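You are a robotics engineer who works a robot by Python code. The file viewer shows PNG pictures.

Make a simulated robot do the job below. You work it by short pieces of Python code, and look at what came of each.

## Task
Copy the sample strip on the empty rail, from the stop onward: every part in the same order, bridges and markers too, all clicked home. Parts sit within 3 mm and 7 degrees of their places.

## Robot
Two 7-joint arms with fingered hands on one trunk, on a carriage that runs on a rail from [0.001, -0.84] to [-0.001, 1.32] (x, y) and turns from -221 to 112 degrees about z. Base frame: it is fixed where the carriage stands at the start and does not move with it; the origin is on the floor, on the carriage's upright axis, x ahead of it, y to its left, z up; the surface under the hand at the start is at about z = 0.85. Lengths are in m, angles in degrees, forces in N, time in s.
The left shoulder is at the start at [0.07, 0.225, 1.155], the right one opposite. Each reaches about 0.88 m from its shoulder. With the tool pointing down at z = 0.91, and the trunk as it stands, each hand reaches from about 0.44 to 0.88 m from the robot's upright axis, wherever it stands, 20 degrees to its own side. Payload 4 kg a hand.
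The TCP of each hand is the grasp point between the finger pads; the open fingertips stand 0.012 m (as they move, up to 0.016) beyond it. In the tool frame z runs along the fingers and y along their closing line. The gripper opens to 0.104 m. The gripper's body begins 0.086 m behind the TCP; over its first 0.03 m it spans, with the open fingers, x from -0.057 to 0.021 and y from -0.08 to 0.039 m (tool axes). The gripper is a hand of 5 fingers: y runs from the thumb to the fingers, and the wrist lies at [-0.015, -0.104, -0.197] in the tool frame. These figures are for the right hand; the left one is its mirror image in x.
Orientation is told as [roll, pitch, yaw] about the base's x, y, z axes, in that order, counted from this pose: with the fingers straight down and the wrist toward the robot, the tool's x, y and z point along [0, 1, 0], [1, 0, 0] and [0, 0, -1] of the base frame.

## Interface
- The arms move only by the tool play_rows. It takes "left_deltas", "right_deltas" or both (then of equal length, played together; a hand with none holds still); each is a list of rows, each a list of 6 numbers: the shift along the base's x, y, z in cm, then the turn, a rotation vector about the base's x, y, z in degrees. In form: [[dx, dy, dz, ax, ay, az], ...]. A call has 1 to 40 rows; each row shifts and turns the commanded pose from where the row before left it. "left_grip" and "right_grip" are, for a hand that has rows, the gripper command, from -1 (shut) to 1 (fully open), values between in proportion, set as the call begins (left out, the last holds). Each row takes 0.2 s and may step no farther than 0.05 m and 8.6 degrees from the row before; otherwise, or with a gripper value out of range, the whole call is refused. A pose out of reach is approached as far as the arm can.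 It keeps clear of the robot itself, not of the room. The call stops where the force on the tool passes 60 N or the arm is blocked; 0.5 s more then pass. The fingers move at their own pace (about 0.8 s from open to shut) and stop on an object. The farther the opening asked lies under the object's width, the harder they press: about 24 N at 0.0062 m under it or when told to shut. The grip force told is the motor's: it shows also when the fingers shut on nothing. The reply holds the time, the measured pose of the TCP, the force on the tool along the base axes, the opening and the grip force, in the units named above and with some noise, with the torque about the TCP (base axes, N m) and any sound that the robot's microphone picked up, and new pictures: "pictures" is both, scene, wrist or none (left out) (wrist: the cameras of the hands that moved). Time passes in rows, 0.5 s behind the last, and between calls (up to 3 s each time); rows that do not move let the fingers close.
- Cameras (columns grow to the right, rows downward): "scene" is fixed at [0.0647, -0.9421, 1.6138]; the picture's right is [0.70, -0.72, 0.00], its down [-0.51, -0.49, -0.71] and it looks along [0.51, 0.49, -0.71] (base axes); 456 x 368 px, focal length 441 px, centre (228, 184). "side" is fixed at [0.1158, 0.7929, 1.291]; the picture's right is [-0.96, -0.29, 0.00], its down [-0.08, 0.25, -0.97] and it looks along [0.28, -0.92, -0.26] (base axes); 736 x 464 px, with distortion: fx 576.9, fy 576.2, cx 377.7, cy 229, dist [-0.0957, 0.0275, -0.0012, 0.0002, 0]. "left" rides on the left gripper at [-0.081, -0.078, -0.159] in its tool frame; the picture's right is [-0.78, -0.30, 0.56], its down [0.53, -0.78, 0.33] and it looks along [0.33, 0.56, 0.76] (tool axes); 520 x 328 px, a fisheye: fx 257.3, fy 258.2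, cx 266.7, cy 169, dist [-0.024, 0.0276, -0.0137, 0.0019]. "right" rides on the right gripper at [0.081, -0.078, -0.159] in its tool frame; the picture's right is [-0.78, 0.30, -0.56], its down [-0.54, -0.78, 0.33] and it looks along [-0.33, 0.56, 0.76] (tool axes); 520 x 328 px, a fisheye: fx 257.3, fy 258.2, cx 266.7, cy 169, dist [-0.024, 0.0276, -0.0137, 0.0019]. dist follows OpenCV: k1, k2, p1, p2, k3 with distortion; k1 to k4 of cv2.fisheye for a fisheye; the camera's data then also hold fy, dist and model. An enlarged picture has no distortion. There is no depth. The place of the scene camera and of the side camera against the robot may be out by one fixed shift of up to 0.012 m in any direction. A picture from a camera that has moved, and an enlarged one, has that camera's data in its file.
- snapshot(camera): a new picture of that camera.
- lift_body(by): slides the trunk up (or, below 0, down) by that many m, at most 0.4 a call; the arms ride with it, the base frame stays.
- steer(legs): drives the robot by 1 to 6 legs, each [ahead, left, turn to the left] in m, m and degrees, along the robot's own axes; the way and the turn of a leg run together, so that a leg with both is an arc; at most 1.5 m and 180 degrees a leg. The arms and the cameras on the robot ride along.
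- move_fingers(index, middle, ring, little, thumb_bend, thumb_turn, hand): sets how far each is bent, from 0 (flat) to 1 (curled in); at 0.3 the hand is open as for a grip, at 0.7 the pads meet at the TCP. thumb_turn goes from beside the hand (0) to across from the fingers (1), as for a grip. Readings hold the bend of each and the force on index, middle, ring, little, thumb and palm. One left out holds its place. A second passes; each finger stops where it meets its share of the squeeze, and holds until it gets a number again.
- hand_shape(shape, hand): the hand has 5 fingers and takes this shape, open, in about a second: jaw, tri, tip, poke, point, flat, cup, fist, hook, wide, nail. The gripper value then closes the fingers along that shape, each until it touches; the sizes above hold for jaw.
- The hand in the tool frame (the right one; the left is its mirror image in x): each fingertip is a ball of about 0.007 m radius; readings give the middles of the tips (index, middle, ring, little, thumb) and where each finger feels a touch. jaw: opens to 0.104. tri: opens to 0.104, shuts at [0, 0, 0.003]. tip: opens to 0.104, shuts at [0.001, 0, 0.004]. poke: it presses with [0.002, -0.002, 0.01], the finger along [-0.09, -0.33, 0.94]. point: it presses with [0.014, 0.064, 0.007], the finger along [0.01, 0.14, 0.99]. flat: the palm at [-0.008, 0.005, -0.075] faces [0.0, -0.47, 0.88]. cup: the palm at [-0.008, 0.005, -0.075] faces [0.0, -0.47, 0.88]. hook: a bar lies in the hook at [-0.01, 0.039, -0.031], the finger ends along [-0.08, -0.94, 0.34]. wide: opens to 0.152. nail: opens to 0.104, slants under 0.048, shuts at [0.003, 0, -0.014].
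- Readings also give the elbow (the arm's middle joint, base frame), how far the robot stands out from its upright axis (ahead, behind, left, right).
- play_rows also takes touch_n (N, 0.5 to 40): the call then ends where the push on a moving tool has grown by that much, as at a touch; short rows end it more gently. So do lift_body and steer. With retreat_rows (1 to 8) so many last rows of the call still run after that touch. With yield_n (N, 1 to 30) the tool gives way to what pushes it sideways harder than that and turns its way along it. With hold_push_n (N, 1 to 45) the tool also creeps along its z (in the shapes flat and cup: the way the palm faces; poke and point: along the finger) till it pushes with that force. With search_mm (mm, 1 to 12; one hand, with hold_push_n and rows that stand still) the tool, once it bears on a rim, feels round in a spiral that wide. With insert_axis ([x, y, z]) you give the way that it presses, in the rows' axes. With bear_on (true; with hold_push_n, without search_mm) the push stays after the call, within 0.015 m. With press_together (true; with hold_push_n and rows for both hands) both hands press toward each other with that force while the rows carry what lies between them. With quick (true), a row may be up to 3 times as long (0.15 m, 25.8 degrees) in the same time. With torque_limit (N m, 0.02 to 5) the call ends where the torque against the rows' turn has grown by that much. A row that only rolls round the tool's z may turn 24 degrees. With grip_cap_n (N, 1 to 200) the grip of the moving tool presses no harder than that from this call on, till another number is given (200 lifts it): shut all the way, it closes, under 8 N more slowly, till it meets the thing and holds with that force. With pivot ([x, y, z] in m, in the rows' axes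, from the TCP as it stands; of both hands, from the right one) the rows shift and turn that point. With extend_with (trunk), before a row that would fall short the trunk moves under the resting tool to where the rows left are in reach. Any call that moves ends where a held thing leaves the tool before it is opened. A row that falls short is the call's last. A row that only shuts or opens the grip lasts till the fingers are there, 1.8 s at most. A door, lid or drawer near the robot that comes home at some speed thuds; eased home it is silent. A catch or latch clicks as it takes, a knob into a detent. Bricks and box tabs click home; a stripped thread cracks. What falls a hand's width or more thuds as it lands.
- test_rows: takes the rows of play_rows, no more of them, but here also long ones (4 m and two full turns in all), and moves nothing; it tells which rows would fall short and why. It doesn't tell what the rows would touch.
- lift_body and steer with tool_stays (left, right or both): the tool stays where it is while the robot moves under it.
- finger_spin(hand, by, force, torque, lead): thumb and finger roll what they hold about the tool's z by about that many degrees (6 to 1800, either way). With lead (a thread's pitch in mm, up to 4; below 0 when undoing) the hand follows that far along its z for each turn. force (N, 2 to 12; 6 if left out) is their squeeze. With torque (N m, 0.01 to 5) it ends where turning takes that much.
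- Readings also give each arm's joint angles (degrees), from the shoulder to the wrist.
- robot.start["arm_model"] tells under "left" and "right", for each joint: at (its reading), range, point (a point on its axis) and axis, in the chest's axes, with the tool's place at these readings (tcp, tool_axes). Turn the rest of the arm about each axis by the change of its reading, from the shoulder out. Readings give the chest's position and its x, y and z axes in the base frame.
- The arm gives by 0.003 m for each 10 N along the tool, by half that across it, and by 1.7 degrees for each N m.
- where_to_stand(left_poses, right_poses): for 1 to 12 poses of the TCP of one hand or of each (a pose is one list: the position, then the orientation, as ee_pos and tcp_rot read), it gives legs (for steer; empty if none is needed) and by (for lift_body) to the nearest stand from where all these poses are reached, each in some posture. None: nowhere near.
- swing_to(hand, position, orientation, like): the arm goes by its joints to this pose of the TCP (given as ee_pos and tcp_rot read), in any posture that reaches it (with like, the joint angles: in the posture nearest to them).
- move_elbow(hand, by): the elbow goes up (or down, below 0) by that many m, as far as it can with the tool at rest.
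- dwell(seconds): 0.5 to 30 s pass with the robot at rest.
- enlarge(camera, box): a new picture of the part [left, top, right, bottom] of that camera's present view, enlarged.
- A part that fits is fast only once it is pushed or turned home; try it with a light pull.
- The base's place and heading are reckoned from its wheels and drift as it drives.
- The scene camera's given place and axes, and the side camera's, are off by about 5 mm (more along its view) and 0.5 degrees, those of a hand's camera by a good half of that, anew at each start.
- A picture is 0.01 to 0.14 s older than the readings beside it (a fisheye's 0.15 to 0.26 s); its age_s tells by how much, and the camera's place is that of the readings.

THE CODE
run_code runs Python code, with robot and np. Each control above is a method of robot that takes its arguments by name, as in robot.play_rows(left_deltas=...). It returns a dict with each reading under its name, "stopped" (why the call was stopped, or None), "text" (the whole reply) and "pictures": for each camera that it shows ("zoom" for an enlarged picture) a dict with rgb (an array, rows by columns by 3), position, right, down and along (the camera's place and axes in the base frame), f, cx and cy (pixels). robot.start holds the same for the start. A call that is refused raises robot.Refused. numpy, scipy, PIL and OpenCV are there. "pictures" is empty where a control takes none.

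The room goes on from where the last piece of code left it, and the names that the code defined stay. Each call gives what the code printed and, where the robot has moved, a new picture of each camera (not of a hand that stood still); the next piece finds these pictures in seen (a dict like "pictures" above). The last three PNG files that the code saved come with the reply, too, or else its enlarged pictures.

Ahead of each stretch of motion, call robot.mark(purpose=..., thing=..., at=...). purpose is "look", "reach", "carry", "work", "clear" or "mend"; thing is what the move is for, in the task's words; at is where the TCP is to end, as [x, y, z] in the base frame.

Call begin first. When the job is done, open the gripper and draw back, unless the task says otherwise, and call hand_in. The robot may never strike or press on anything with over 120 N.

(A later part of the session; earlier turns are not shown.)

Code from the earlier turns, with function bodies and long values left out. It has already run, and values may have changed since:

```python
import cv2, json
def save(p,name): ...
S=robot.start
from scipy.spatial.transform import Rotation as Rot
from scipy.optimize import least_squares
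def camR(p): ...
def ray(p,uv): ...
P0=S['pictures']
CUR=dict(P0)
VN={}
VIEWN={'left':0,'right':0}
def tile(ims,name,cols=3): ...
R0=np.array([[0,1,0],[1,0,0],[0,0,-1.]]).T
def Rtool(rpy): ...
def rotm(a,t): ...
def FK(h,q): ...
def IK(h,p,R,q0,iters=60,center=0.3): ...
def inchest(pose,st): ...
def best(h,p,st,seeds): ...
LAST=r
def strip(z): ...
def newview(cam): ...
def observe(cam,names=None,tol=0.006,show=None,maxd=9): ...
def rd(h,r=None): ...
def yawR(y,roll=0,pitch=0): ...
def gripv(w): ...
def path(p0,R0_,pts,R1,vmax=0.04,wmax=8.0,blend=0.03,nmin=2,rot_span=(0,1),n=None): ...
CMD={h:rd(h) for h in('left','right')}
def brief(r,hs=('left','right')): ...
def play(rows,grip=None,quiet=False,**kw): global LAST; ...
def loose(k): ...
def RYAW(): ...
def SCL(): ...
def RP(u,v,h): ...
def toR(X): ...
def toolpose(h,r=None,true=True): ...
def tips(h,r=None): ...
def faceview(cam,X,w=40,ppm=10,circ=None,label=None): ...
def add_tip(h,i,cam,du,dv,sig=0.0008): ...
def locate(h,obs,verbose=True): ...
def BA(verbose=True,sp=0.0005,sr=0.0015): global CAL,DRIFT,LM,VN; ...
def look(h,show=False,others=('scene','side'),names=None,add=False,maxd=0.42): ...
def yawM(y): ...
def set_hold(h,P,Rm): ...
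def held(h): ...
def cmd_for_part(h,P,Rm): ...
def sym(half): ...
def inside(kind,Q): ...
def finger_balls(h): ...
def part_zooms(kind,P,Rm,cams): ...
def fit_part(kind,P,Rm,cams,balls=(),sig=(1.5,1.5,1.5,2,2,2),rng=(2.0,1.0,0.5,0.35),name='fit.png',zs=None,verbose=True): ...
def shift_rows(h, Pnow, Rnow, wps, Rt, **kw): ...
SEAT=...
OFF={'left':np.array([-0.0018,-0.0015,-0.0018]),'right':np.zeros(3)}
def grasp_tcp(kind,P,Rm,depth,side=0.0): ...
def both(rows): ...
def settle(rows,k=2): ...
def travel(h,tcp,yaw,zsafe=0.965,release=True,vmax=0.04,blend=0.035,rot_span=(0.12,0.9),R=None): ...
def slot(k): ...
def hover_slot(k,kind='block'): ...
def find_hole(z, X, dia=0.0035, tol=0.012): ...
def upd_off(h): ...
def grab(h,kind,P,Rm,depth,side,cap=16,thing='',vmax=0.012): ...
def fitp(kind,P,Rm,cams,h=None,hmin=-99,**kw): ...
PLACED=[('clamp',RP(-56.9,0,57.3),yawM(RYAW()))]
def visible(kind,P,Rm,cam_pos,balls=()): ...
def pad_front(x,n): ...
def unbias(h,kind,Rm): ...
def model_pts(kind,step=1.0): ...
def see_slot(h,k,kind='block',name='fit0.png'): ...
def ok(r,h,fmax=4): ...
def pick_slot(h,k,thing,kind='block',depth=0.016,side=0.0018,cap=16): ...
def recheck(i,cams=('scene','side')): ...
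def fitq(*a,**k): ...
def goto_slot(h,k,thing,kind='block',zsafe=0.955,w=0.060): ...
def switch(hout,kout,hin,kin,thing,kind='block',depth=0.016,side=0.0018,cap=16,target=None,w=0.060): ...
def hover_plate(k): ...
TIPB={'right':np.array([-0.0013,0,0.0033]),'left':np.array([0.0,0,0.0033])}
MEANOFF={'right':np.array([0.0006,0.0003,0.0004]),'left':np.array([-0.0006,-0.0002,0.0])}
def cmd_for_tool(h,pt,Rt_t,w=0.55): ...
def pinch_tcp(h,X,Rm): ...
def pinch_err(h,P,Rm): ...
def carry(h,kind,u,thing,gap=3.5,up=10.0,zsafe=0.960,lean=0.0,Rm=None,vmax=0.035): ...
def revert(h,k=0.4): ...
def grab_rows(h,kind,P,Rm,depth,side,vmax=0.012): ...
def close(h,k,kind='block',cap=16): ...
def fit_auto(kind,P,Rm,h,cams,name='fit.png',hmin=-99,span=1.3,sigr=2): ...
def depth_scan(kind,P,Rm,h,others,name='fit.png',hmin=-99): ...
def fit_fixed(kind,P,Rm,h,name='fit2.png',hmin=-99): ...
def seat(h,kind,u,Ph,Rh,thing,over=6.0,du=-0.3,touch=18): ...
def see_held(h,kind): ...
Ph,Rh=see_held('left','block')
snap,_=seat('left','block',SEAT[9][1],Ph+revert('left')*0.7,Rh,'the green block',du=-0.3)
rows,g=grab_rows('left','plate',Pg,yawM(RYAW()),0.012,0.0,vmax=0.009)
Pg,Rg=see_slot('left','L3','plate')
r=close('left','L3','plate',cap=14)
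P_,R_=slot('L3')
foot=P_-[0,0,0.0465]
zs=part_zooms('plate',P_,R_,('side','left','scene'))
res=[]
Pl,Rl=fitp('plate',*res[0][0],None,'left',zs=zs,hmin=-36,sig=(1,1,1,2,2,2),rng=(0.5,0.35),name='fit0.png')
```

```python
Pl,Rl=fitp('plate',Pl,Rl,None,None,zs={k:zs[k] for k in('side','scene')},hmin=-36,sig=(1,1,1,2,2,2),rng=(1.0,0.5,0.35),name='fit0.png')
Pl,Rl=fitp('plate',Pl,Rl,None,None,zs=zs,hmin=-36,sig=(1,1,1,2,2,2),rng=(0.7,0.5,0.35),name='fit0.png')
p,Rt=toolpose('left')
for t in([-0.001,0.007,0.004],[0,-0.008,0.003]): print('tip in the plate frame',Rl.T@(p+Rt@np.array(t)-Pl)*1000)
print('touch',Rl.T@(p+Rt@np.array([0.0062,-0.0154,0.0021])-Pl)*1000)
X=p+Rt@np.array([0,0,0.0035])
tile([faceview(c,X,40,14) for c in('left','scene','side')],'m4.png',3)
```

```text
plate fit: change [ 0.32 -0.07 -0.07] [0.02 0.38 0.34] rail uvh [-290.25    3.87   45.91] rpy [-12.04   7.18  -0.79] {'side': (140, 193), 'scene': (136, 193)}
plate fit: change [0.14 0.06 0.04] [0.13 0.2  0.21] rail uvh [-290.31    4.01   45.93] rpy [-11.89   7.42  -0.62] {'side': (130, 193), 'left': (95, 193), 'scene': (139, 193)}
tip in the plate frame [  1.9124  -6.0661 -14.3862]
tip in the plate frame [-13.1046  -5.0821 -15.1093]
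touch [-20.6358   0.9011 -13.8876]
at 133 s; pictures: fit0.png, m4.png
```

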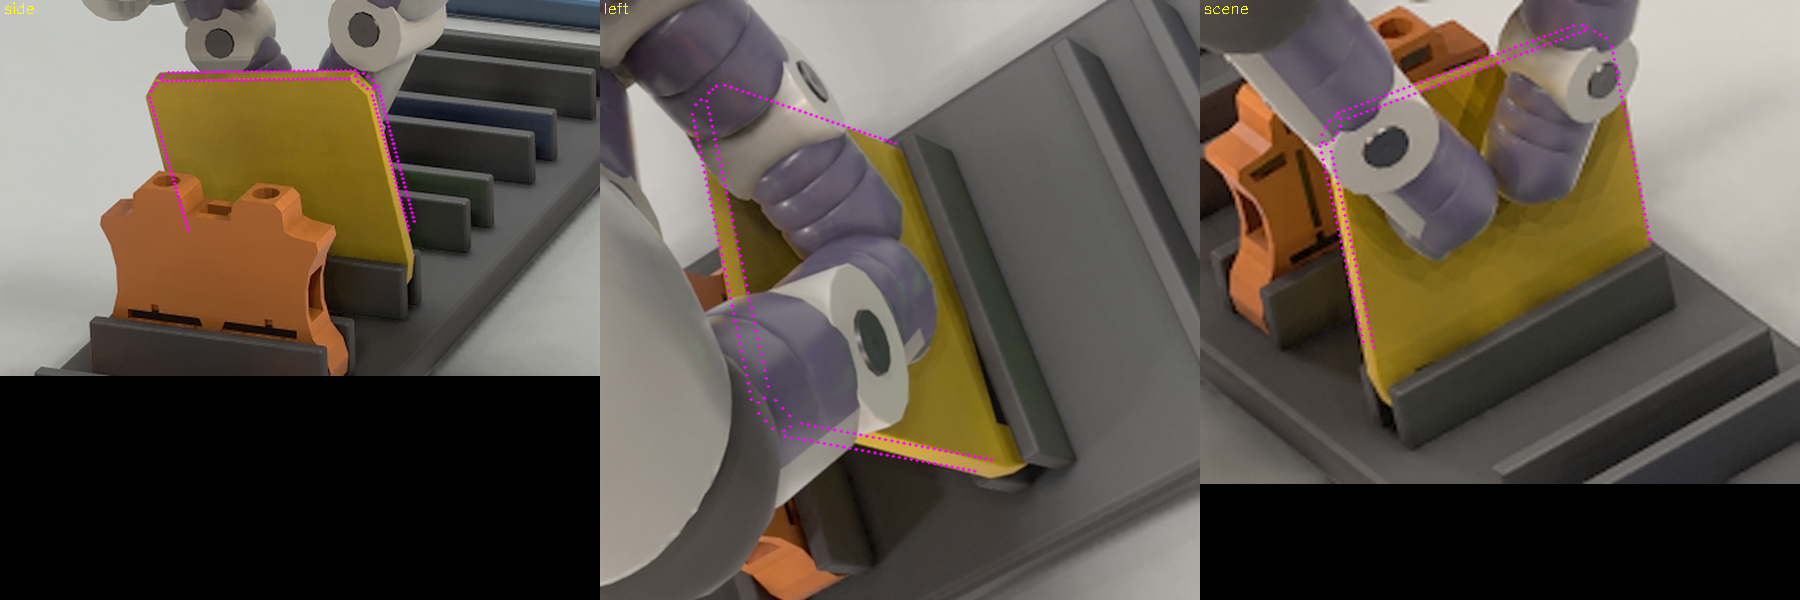

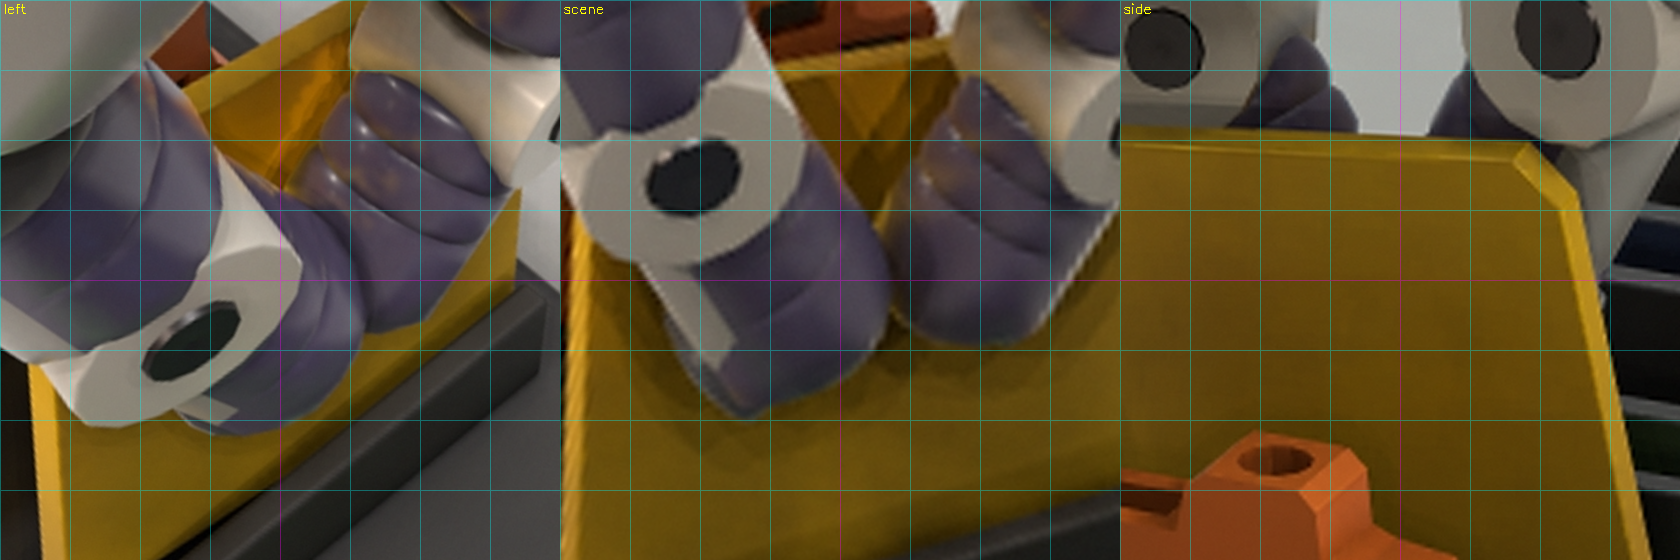

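```python
def big(z,k=None,grid=50):
    k=k or 900/max(z['rgb'].shape[:2]); im=(255*(cv2.resize(z['rgb'],None,fx=k,fy=k,interpolation=cv2.INTER_CUBIC)/255.)**0.75).astype(np.uint8)
    for x in range(0,im.shape[1],grid*2): cv2.putText(im,str(x),(x,10),0,0.35,(0,255,255),1); cv2.line(im,(x,0),(x,5),(0,255,255),1)
    return im,k
bs,ks=big(zs['side'],2.0); bc,kc=big(zs['scene'],2.4); bl,kl=big(zs['left'],2.0)
save(bs,'b1.png'); save(bc,'b2.png'); save(bl,'b3.png'); print(bs.shape,bc.shape,bl.shape)
```

```text
(922, 1472, 3) (883, 1094, 3) (1040, 1040, 3)
at 133 s; pictures: b1.png, b2.png, b3.png
```

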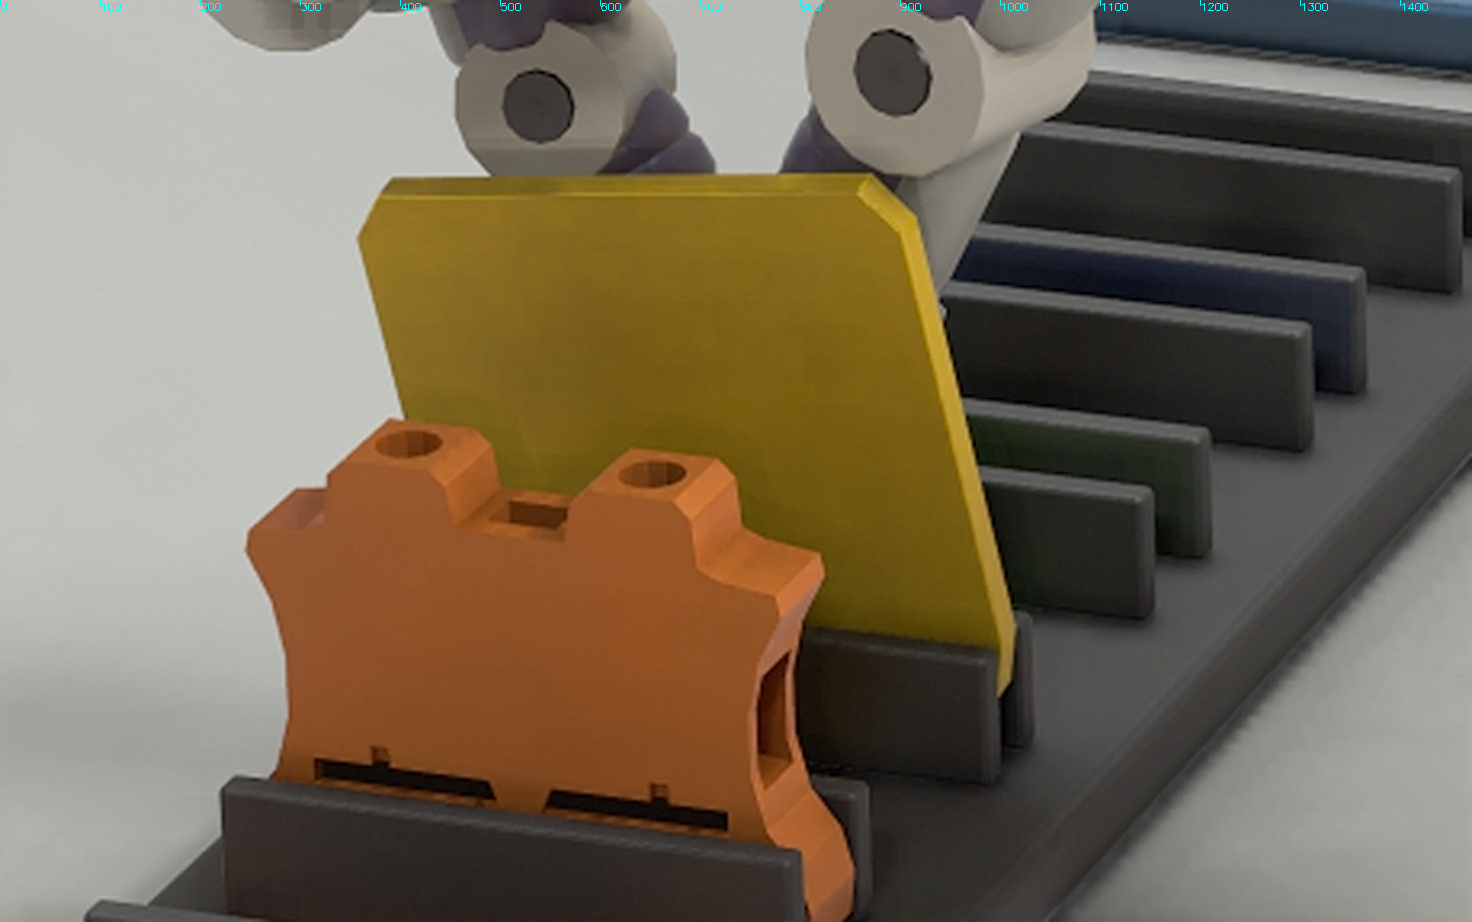

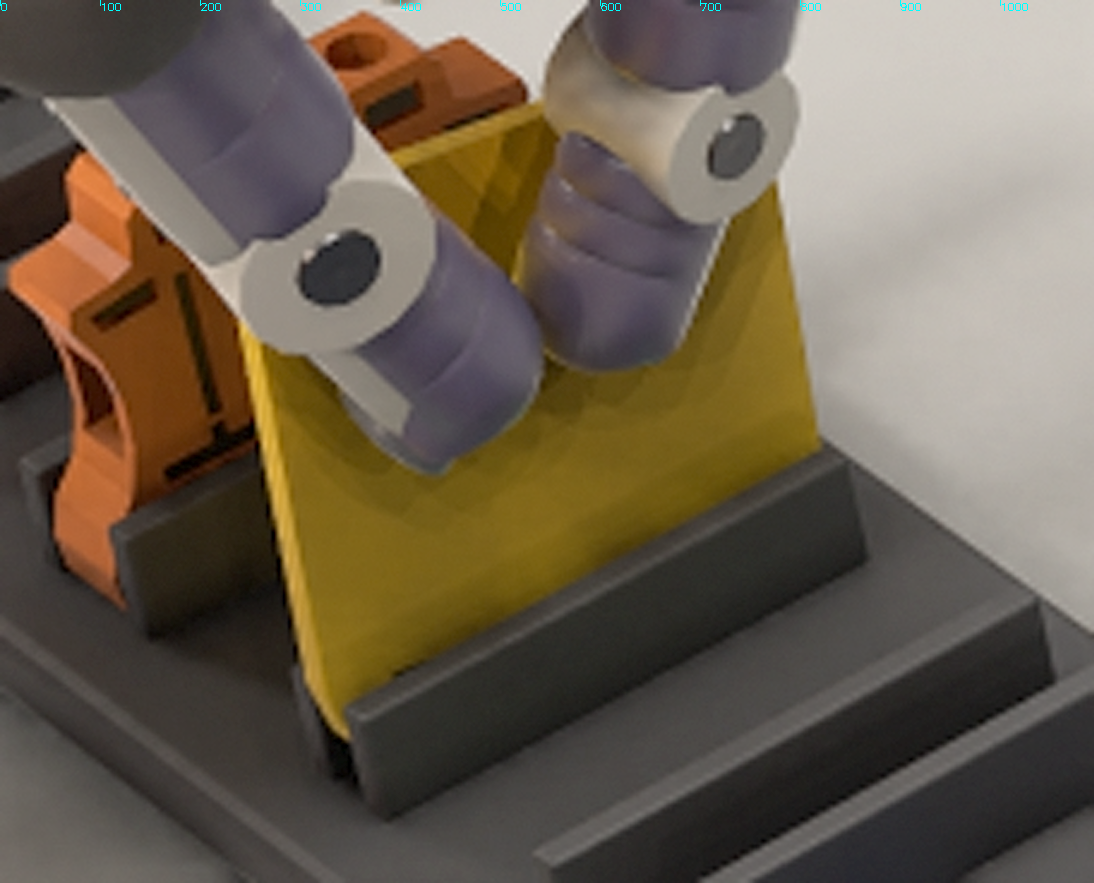

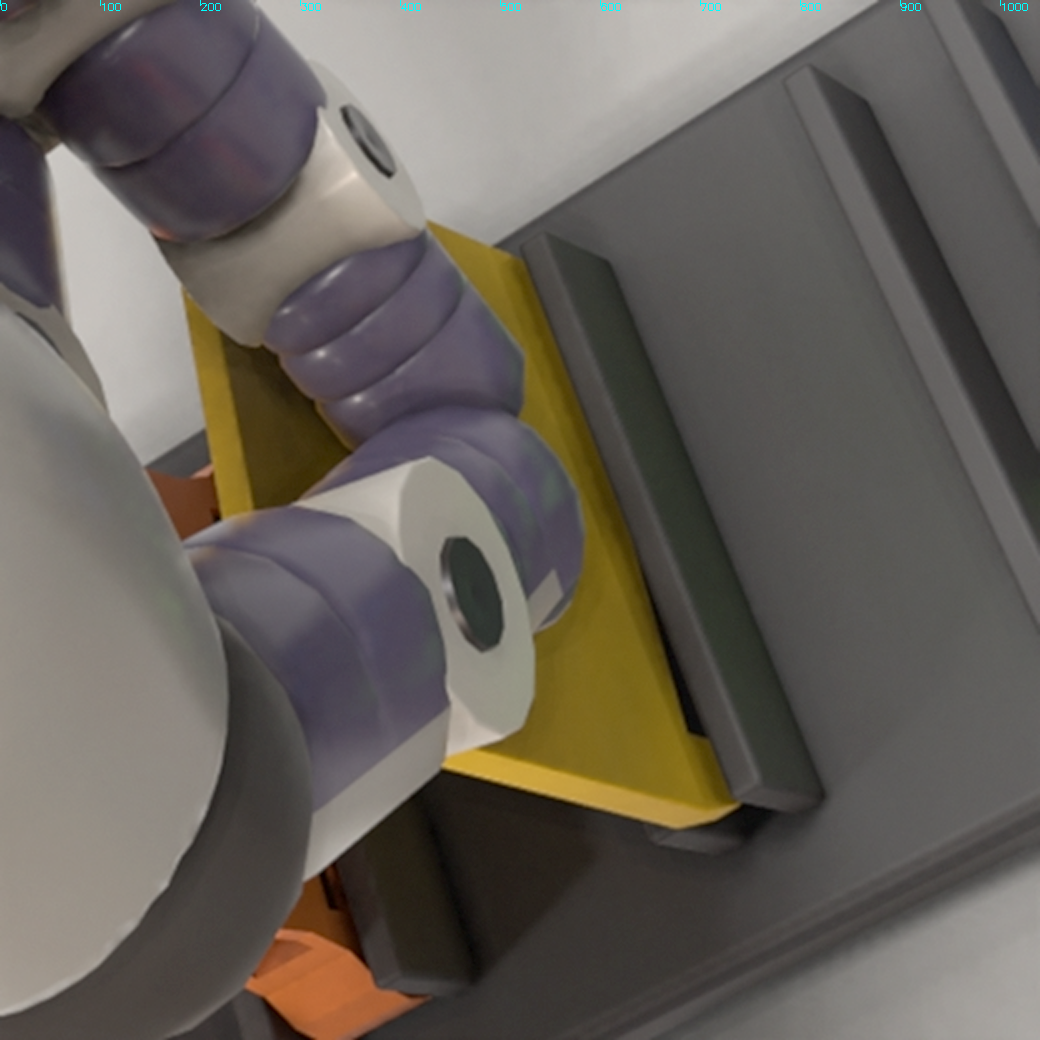

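```python
KK={'side':2.0,'scene':2.4,'left':2.0}
def un_(c,uv): return (np.array(uv,float)+0.5)/KK[c]-0.5
def resid(x):
    P=Pl+x[:3]/1000; Rm=Rl@Rot.from_rotvec(np.radians(x[3:6])).as_matrix(); W,C,T_=x[6:9]; K=SCL()/1000
    w=lambda q:P+Rm@np.array(q,float)*K; out=[]
    pts=[('side',(382,197),(W-C,T_,0)),('side',(358,238),(W,T_,-C)),('side',(858,194),(-W+C,T_,0)),('side',(902,232),(-W,T_,-C)),('side',(393,178),(W-C,-T_,0)),('side',(872,174),(-W+C,-T_,0)),('side',(916,214),(-W,-T_,-C))]
    for c,uv,q in pts:
        o,d=ray(zs[c],un_(c,uv)); out+=list(np.cross(w(q)-o,d)*1000)
    L=dict(np_=((-W,T_,0),(0,0,1)),nm=((-W,-T_,0),(0,0,1)),fp=((W,T_,0),(0,0,1)),fm=((W,-T_,0),(0,0,1)),tp=((0,T_,0),(1,0,0)),tm=((0,-T_,0),(1,0,0)))
    ln=[('side','nm',[(1015,628)]),('side','np_',[(998,640)]),('side','fp',[(405,420)]),('left','tp',[(183,290),(220,520)]),('left','tm',[(220,330),(252,512)]),('left','fm',[(428,221),(520,259)]),('left','nm',[(470,750),(707,809)]),('left','np_',[(443,770),(672,828)]),
        ('scene','tp',[(390,155),(540,102)]),('scene','tm',[(402,170),(545,118)]),('scene','fm',[(778,185),(822,448)]),('scene','nm',[(258,345),(325,690)]),('scene','np_',[(240,330),(305,680)])]
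    for c,k,uvs in ln:
        for uv in uvs:
            o,d=ray(zs[c],un_(c,uv)); n=np.cross(d,Rm@np.array(L[k][1],float)); out.append((w(L[k][0])-o)@n/np.linalg.norm(n)*1000)
    return np.r_[out,(x[6:9]-[24,3,1.5])*0.5]
s=least_squares(resid,np.r_[np.zeros(6),24,3,1.5]); print(s.x.round(2),np.abs(s.fun).round(2))
Pm=Pl+s.x[:3]/1000; Rmm=Rl@Rot.from_rotvec(np.radians(s.x[3:6])).as_matrix()
print(toR(Pm),Rot.from_matrix(yawM(-RYAW())@Rmm).as_euler('xyz',degrees=True))
for t in([-0.001,0.007,0.004],[0,-0.008,0.003]): print('tip in the plate frame',Rmm.T@(p+Rt@np.array(t)-Pm)*1000)
print('foot',toR(Pm+Rmm@[-0.02,0,-0.046]),toR(Pm+Rmm@[0.02,0,-0.046]))
```

```text
[ 0.82 -0.02 -0.29  2.71 -0.02 -0.42 24.04  3.21  1.47] [0.09 0.03 0.03 0.3  0.25 0.22 0.11 0.04 0.21 0.1  0.08 0.08 0.08 0.16 0.27 0.19 0.   0.2  0.17 0.11 0.08 0.06 0.17 0.12 0.14 0.48 0.03 0.43 0.12
 0.01 0.31 0.05 0.34 0.1  0.03 0.12 0.08 0.12 0.06 0.03 0.08 0.08 0.12 0.12 0.02 0.11 0.01]
[-290.2937    4.8306   45.6317] [-9.2265  7.3215 -1.0369]
tip in the plate frame [  1.1081  -6.7519 -13.8971]
tip in the plate frame [-13.9158  -5.9139 -14.6584]
foot [-283.3448  -21.0644    2.9106] [-282.6229   18.8226   -2.2151]
at 133 s; pictures: none, as the robot has not moved
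```

```python
TIPB['left']=np.array([-0.002,0,0.0033])
robot.mark(purpose='mend',thing='second yellow plate, tilted in its slot',at=(toolpose('left')[0]+[0.002,-0.004,0]).tolist())
r=play({'left':[[0.05,-0.15,0,0,0,0],[0.1,-0.2,0,0,0,0],[0.05,-0.1,0,0,0,0]]},quiet=True); print(r['left_touch'] if 'left_touch' in r else None,r['left_fingertips'][0],r['left_fingertips'][4])
r=play({'left':np.zeros((3,6))},{'left':gripv(0.060)})
g=look('left')
def find_plate(h,k,cams):
    P_,R_=slot(k); foot=P_-[0,0,0.0465]; zs=part_zooms('plate',P_,R_,cams); res=[]
    for a in np.arange(-12,9,2.5):
        for b in(0,3.5,7):
            Rr=R_@Rot.from_euler('xy',[a,b],degrees=True).as_matrix()
            res.append(fitq('plate',foot+[0,0,0.00035*b]+Rr@[0,0,0.0465],Rr,None,h,zs=zs,hmin=-34,sig=(2,2,1,2,2,2),rng=(2,1.2,0.6,0.35),name=None))
    res.sort(key=lambda t:-t[1])
    return fitp('plate',*res[0][0],None,h,zs=zs,hmin=-34,sig=(1,1,1,2,2,2),rng=(0.7,0.5,0.35),name='fit0.png')
PLACED.append(('block',)+slot('L4'))
Pl,Rl=find_plate('left','L3',('left','side','scene'))
print(pinch_err('left',Pl,Rl))
```

```text
None [-0.0021, 0.0033, 0.0044] [0.0004, -0.0073, 0.0037]
left pos [0.5115, -0.0845, 0.8995] rot [0.0, 0.1, 0.2] F [1.0, -0.3, -0.8] T [-0.03, 0.0, 0.02] open 0.0591 gf 0.0
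   tips [-0.001, 0.0373, 0.0041] [0.0002, -0.0376, 0.0028] ff [0.0, 0.1, 0.0, 0.0, 0.0, 0.1] q [68.8, 49.6, -74.6, 112.4, 48.8, -69.8, 51.7]
   t 135.9 stopped None ["left joints allow a turn about the tool's z of: [200.0, -130.0]"]
left view 36 n 7 / 7 ['RA', 'RB', 'RS1', 'L1', 'L2', 'L4', 'S1'] res 0.03 true tcp [ 0.51   -0.0855  0.8981] [0.09 0.08 0.16] true-cmd [-2.5 -1.6 -0.6]
plate fit: change [-0.02  0.01 -0.01] [ 0.05 -0.05 -0.08] rail uvh [-288.97   -0.91   43.14] rpy [-7.67  0.07  0.15] {'left': (160, 192), 'side': (174, 179), 'scene': (172, 192)}
[  1.1394 -12.4758 -12.6163]
at 136 s; pictures: scene, left, side, fit0.png
```

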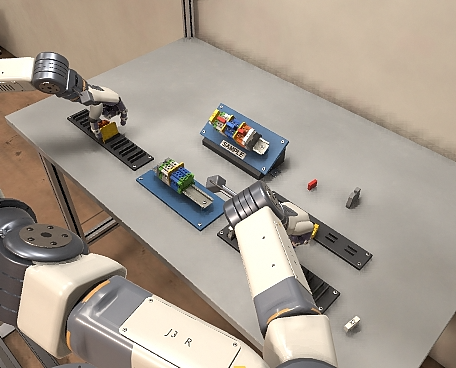

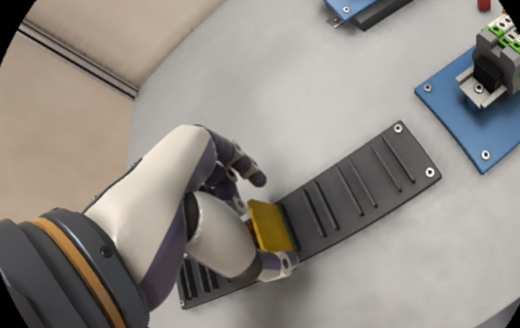

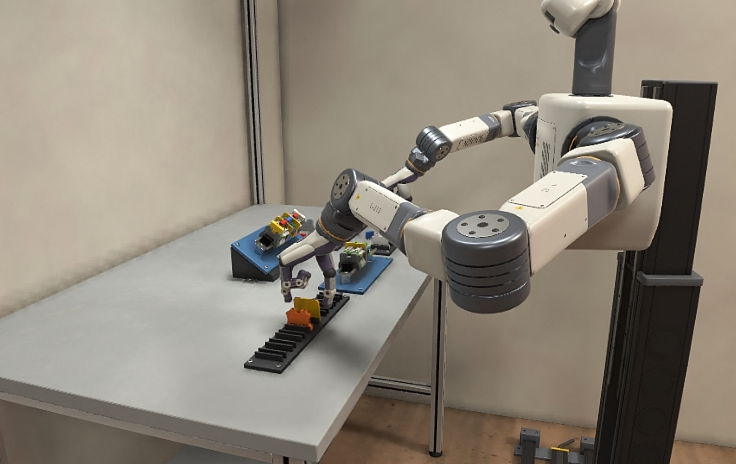

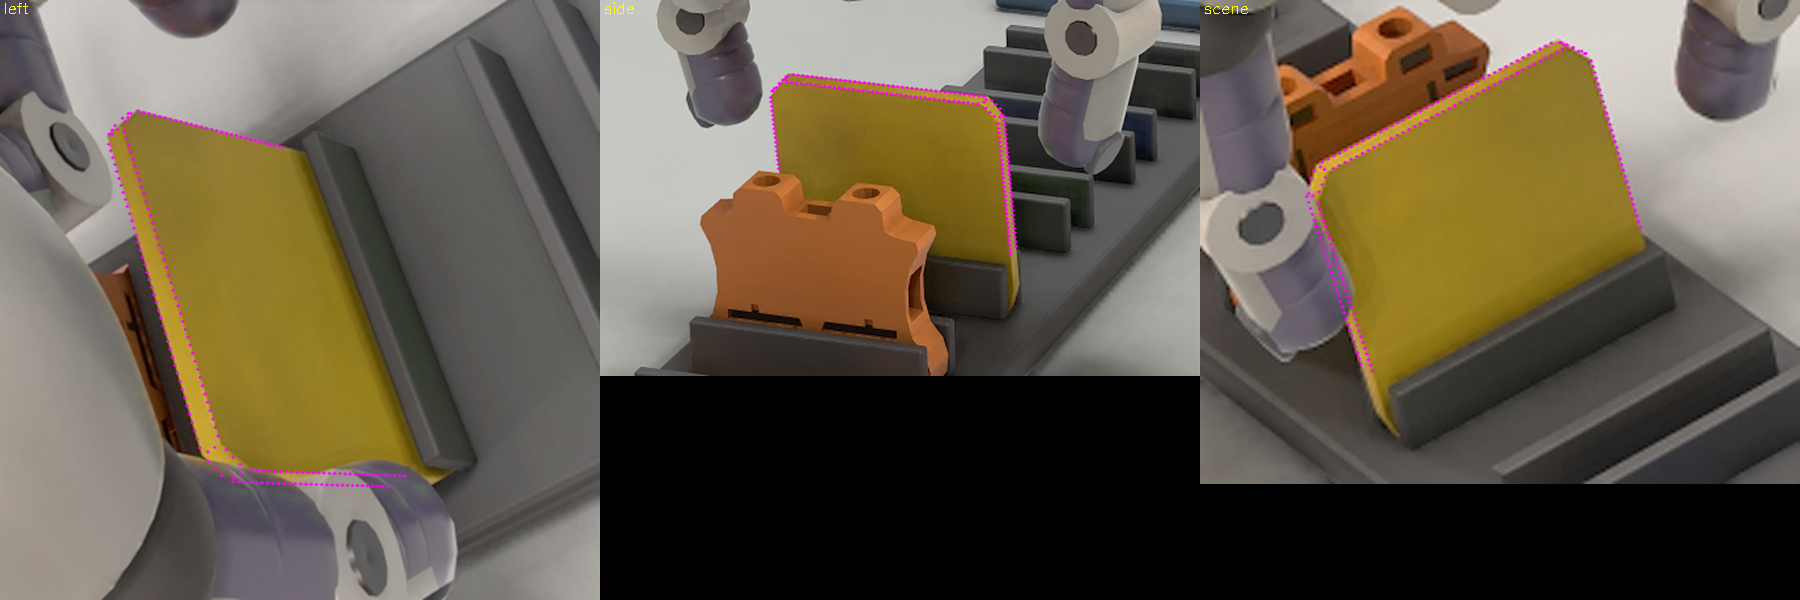

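```python
tp=tips('left')
tile([faceview(c,X,30,16,7) for X in tp for c in('left','scene','side')],'m3.png',3)
```

```text
at 136 s; pictures: m3.png
```

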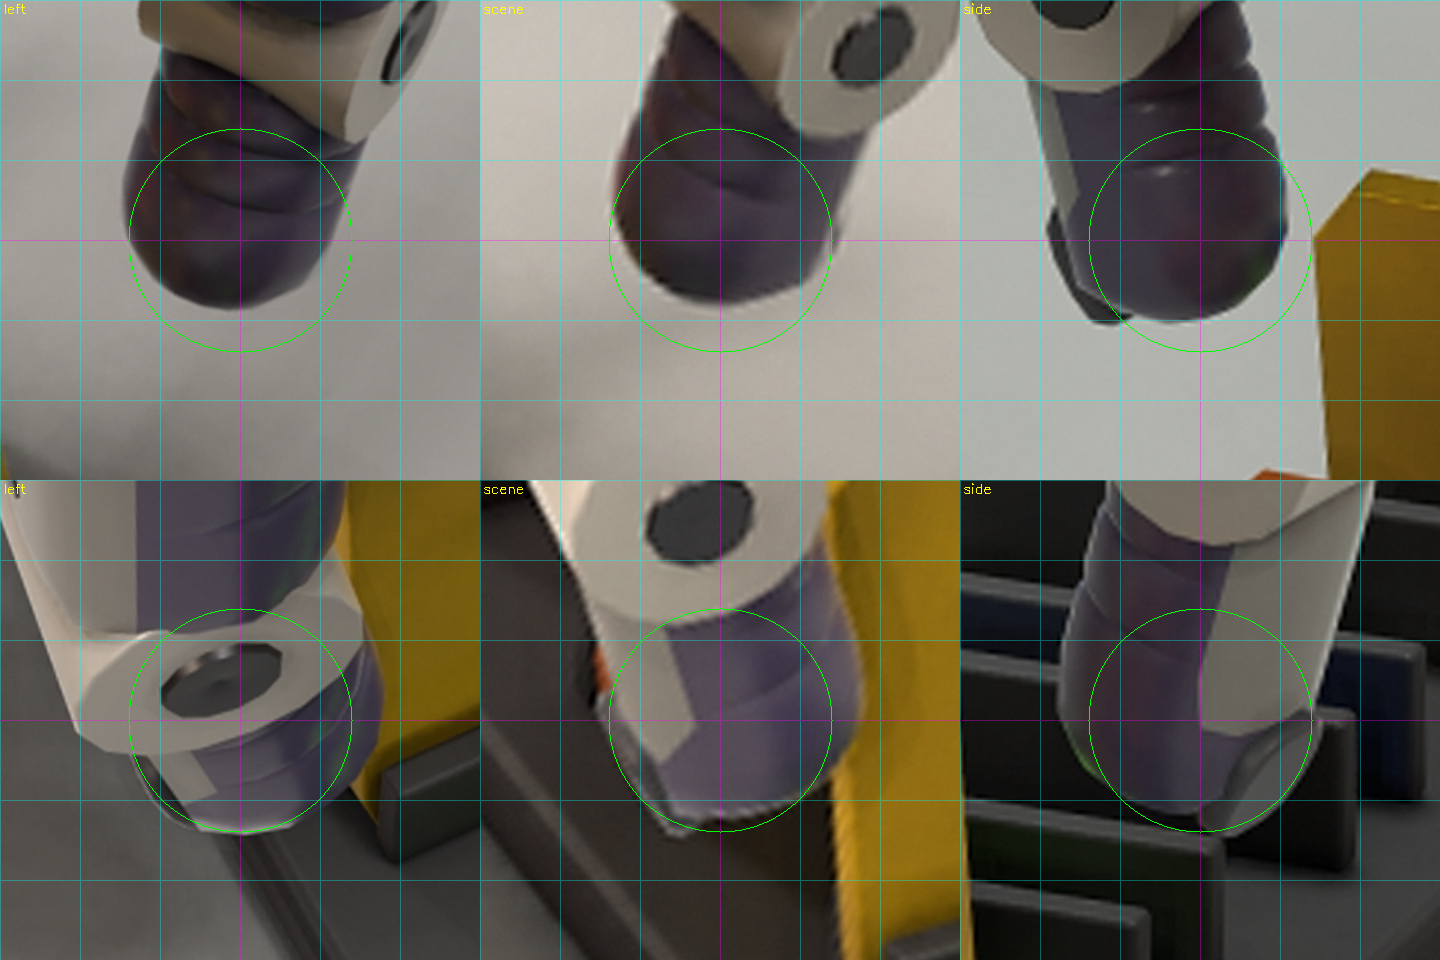

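```python
TIPB['left']=np.array([-0.0014,0.0007,0.0025]); MEANOFF['left']=np.array([-0.0025,-0.0009,0.0])
Rw=yawM(RYAW())@Rot.from_euler('x',-7.5,degrees=True).as_matrix()
X=Pl+Rl@np.array([0,0,-0.015]); g=pinch_tcp('left',X,Rw)
p1,R1=cmd_for_tool('left',g,Rw@R0); print((p1-CMD['left'][0])*1000)
robot.mark(purpose='mend',thing='second yellow plate, leaning in its slot',at=g.tolist())
rows=np.r_[path(*CMD['left'],[p1],R1,vmax=0.004,wmax=3),np.zeros((2,6))]
r=play({'left':rows},{'left':gripv(0.055)})
look('left')
Pl2,Rl2=fitp('plate',Pl,Rl,('left','side','scene'),'left',hmin=-33,sig=(1,1,1,2,1,2),rng=(1.5,0.8,0.4,0.35),name='fit0.png')
print('pinch centre in the plate frame',pinch_err('left',Pl2,Rl2))
tile([faceview(c,X,30,16,7) for X in tips('left') for c in('left','scene','side')],'m3.png',3)
```

```text
[-1.922  11.4208 -5.3099]
left pos [0.5106, -0.073, 0.8934] rot [-7.5, 0.0, 0.2] F [-0.5, 0.4, 0.7] T [0.0, 0.01, -0.03] open 0.0548 gf 0.0
   tips [0.0001, 0.0352, 0.0036] [0.0001, -0.0351, 0.0033] ff [0.0, 0.0, 0.0, 0.1, 0.0, 0.0] q [65.8, 53.8, -72.2, 110.8, 54.7, -61.5, 49.0]
   t 137.4 stopped None ["left joints allow a turn about the tool's z of: [200.0, -140.0]"]
left view 37 n 7 / 7 ['RA', 'RB', 'RS1', 'L1', 'L2', 'L4', 'S1'] res 0.05 true tcp [ 0.5076 -0.0735  0.8938] [-7.32 -0.18  0.23] true-cmd [-3.  -1.1  0.3]
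plate fit: change [-0.07 -0.16  0.03] [ 0.37 -0.04 -0.14] rail uvh [-288.81   -0.98   43.19] rpy [-7.3   0.01  0.01] {'left': (187, 189), 'side': (171, 177), 'scene': (186, 189)}
pinch centre in the plate frame [ -0.4155   0.2163 -14.3341]
at 137 s; pictures: scene, left, side, fit0.png, m3.png
```

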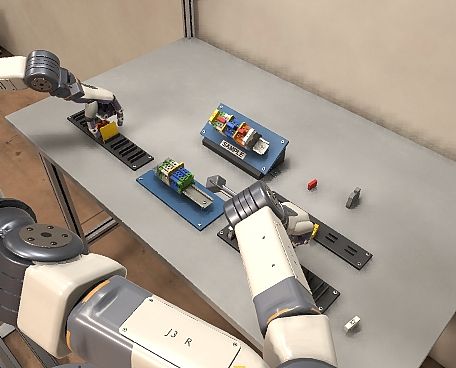

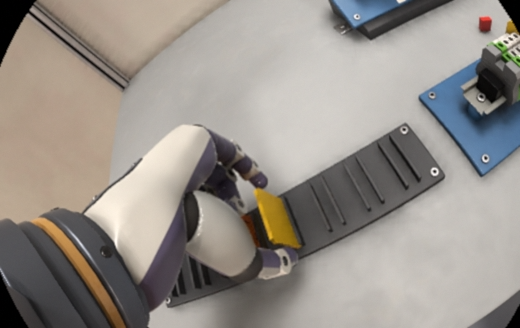

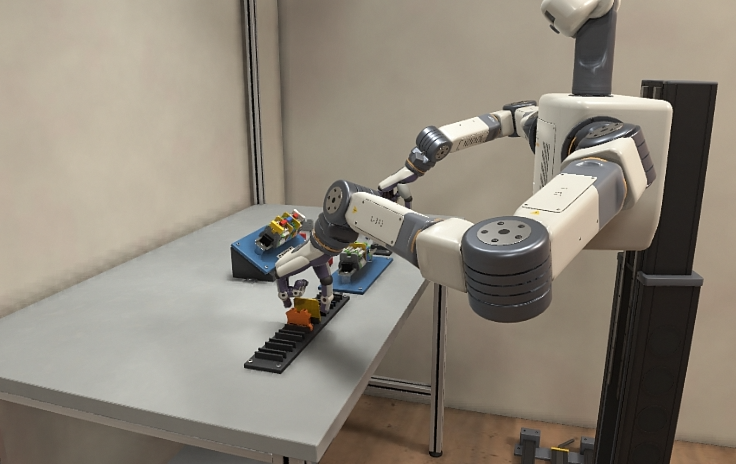

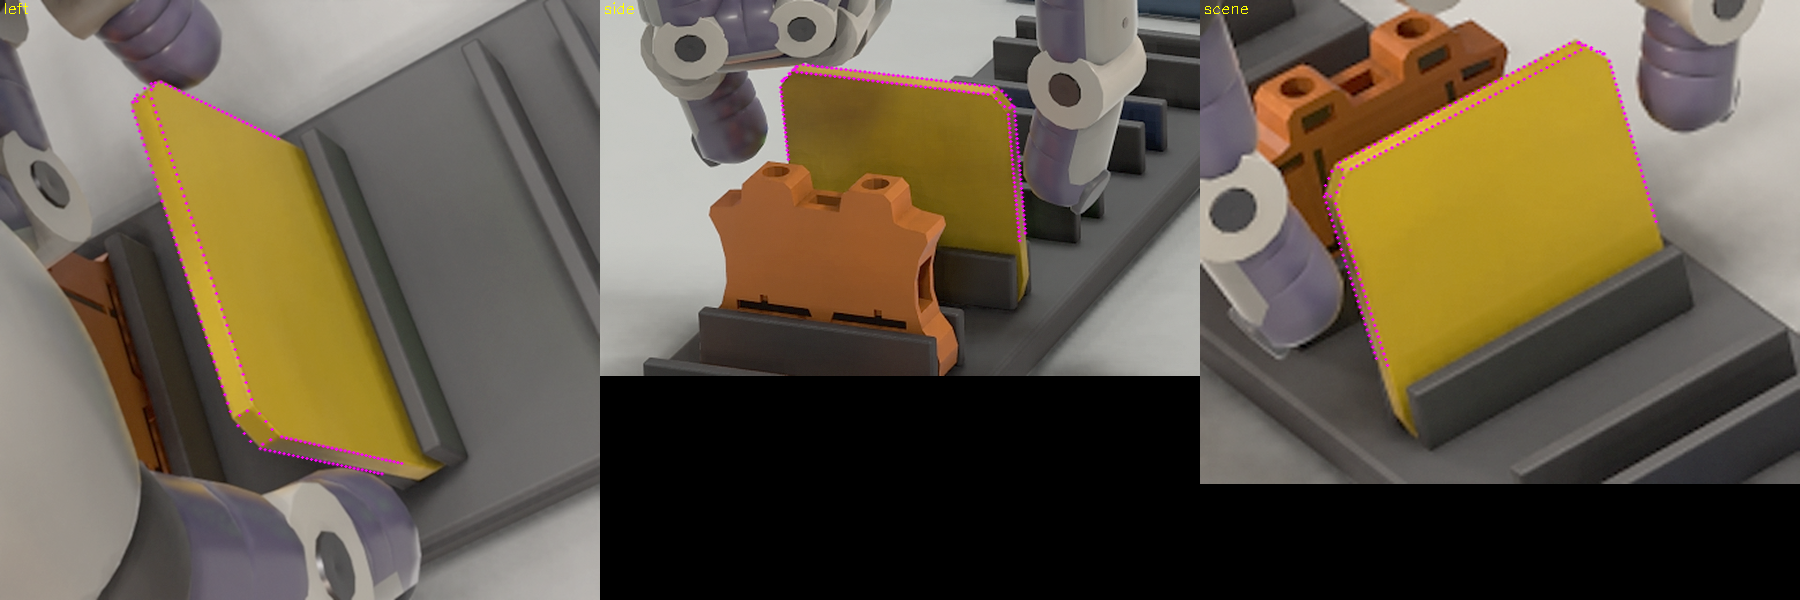

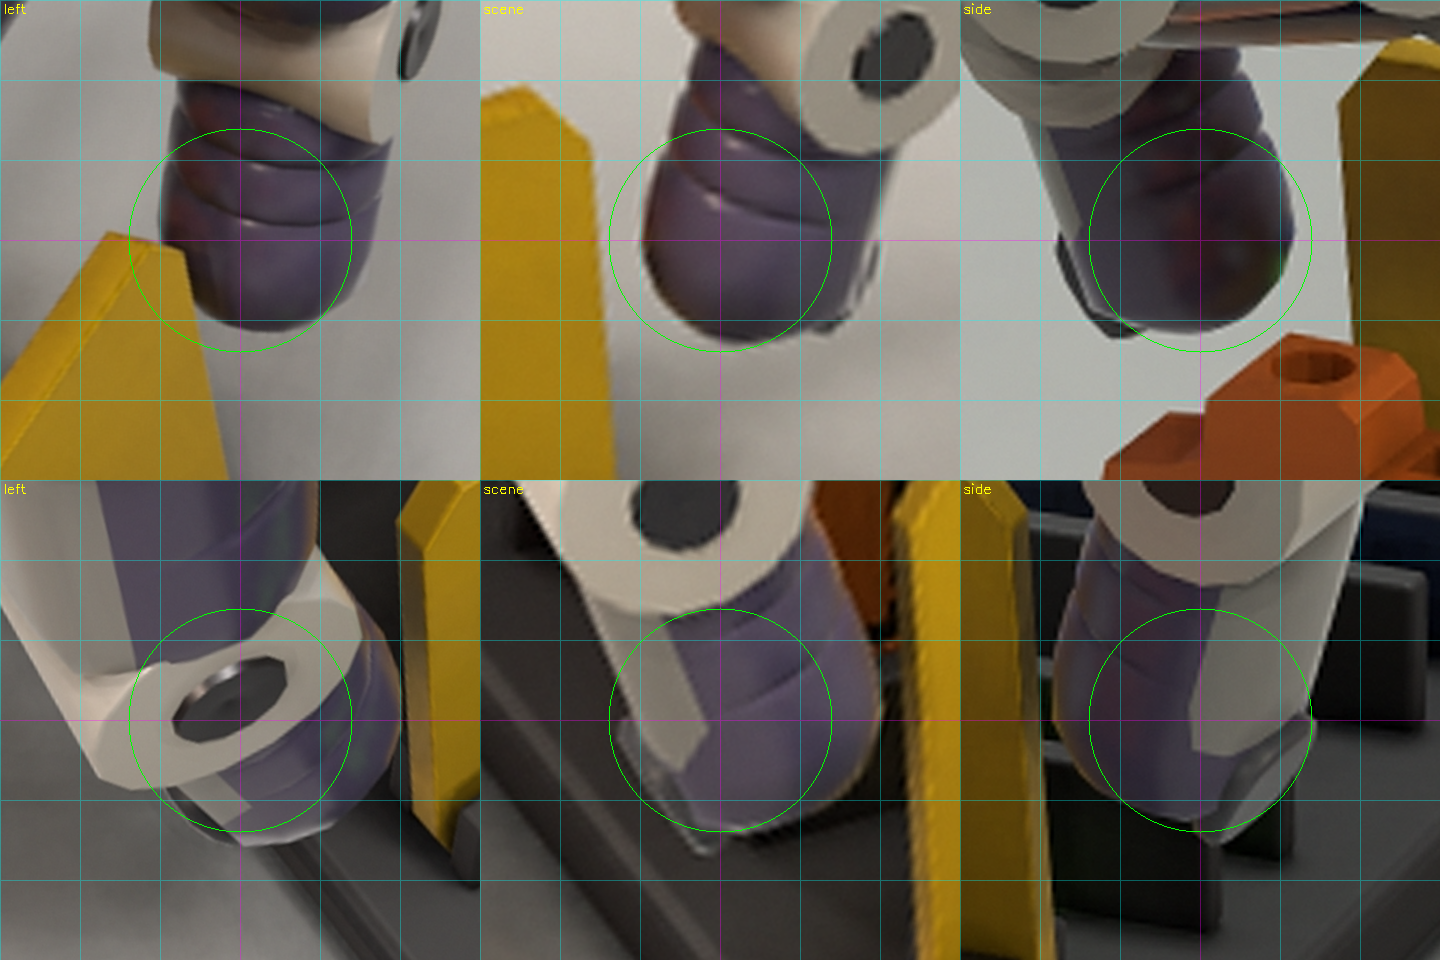

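```python
MOUNT={}
for h_,sx in(('left',-1),('right',1)):
    Rt0=Rot.from_euler('xyz',S[h_+'_tcp_rot'],degrees=True).as_matrix()@R0
    MOUNT[h_]=(np.array([sx*0.081,-0.078,-0.159]),camR(P0[h_])@Rt0)
toolpose_noisy=toolpose
def toolpose(h,r=None,true=True):
    c=CUR[h]; Rt=camR(c).T@MOUNT[h][1]; cp=np.array(c['position'],float); p=cp-Rt@MOUNT[h][0]
    v=VN.get((h,VIEWN[h])) if true else None
    if v is not None:
        Q=Rot.from_rotvec(v[3:]).as_matrix().T; p=cp+v[:3]+Q@(p-cp); Rt=Q@Rt
    return p,Rt
pn,Rn_=toolpose_noisy('left'); p,Rt=toolpose('left'); print('noisy minus rigid',(pn-p)*1000,np.degrees(Rot.from_matrix(Rn_@Rt.T).as_rotvec()))
f=np.array(LAST['left_fingertips'])[[0,4]]
vis=pn+f@Rn_.T+np.array([[1.8,-1.25,1.0],[1.85,-0.9,0.9]])/1000
print('visual tips in the rigid tool frame',(vis-p)@Rt*1000)
robot.mark(purpose='mend',thing='second yellow plate, leaning in its slot',at=p.tolist())
r=play({'left':np.zeros((1,6))},{'left':-1},grip_cap_n=5); print(r.get('left_touch'))
look('left')
Pl3,Rl3=fitp('plate',Pl2,Rl2,('left','side','scene'),'left',hmin=-33,sig=(1,1,1,2,1,2),rng=(1.5,0.8,0.4,0.35),name='fit0.png')
```

```text
noisy minus rigid [-1.9558  0.7502  0.8146] [ 0.0653 -0.028   0.1369]
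visual tips in the rigid tool frame [[ -0.5434  35.0508   1.8361]
 [ -0.3458 -35.199    1.6464]]
left pos [0.5105, -0.0732, 0.8934] rot [-7.5, 0.0, 0.2] F [0.0, -0.3, 0.5] T [-0.01, 0.01, 0.01] open 0.0412 gf 5.5
   tips [-0.0003, 0.0288, 0.0032] [0.0, -0.0288, 0.0028] ff [4.9, 0.0, 0.0, 0.0, 4.9, 0.0] q [65.8, 53.8, -72.2, 110.8, 54.7, -61.5, 49.0]
   t 138.8 stopped None ["left joints allow a turn about the tool's z of: [200.0, -140.0]"]
[[-0.0004, 0.0242, 0.0029], None, None, None, [0.0001, -0.0232, 0.003]]
left view 38 n 7 / 7 ['RA', 'RB', 'RS1', 'L1', 'L2', 'L4', 'S1'] res 0.05 true tcp [ 0.5095 -0.0745  0.8929] [-7.42 -0.11  0.04] true-cmd [-1.  -2.1 -0.6]
plate fit: change [ 1.14 -0.12  0.19] [ 0.39 -0.02 -0.08] rail uvh [-288.72    0.16   43.39] rpy [-6.91 -0.02 -0.07] {'left': (141, 151), 'side': (142, 148), 'scene': (157, 164)}
at 139 s; pictures: scene, left, side, fit0.png
```

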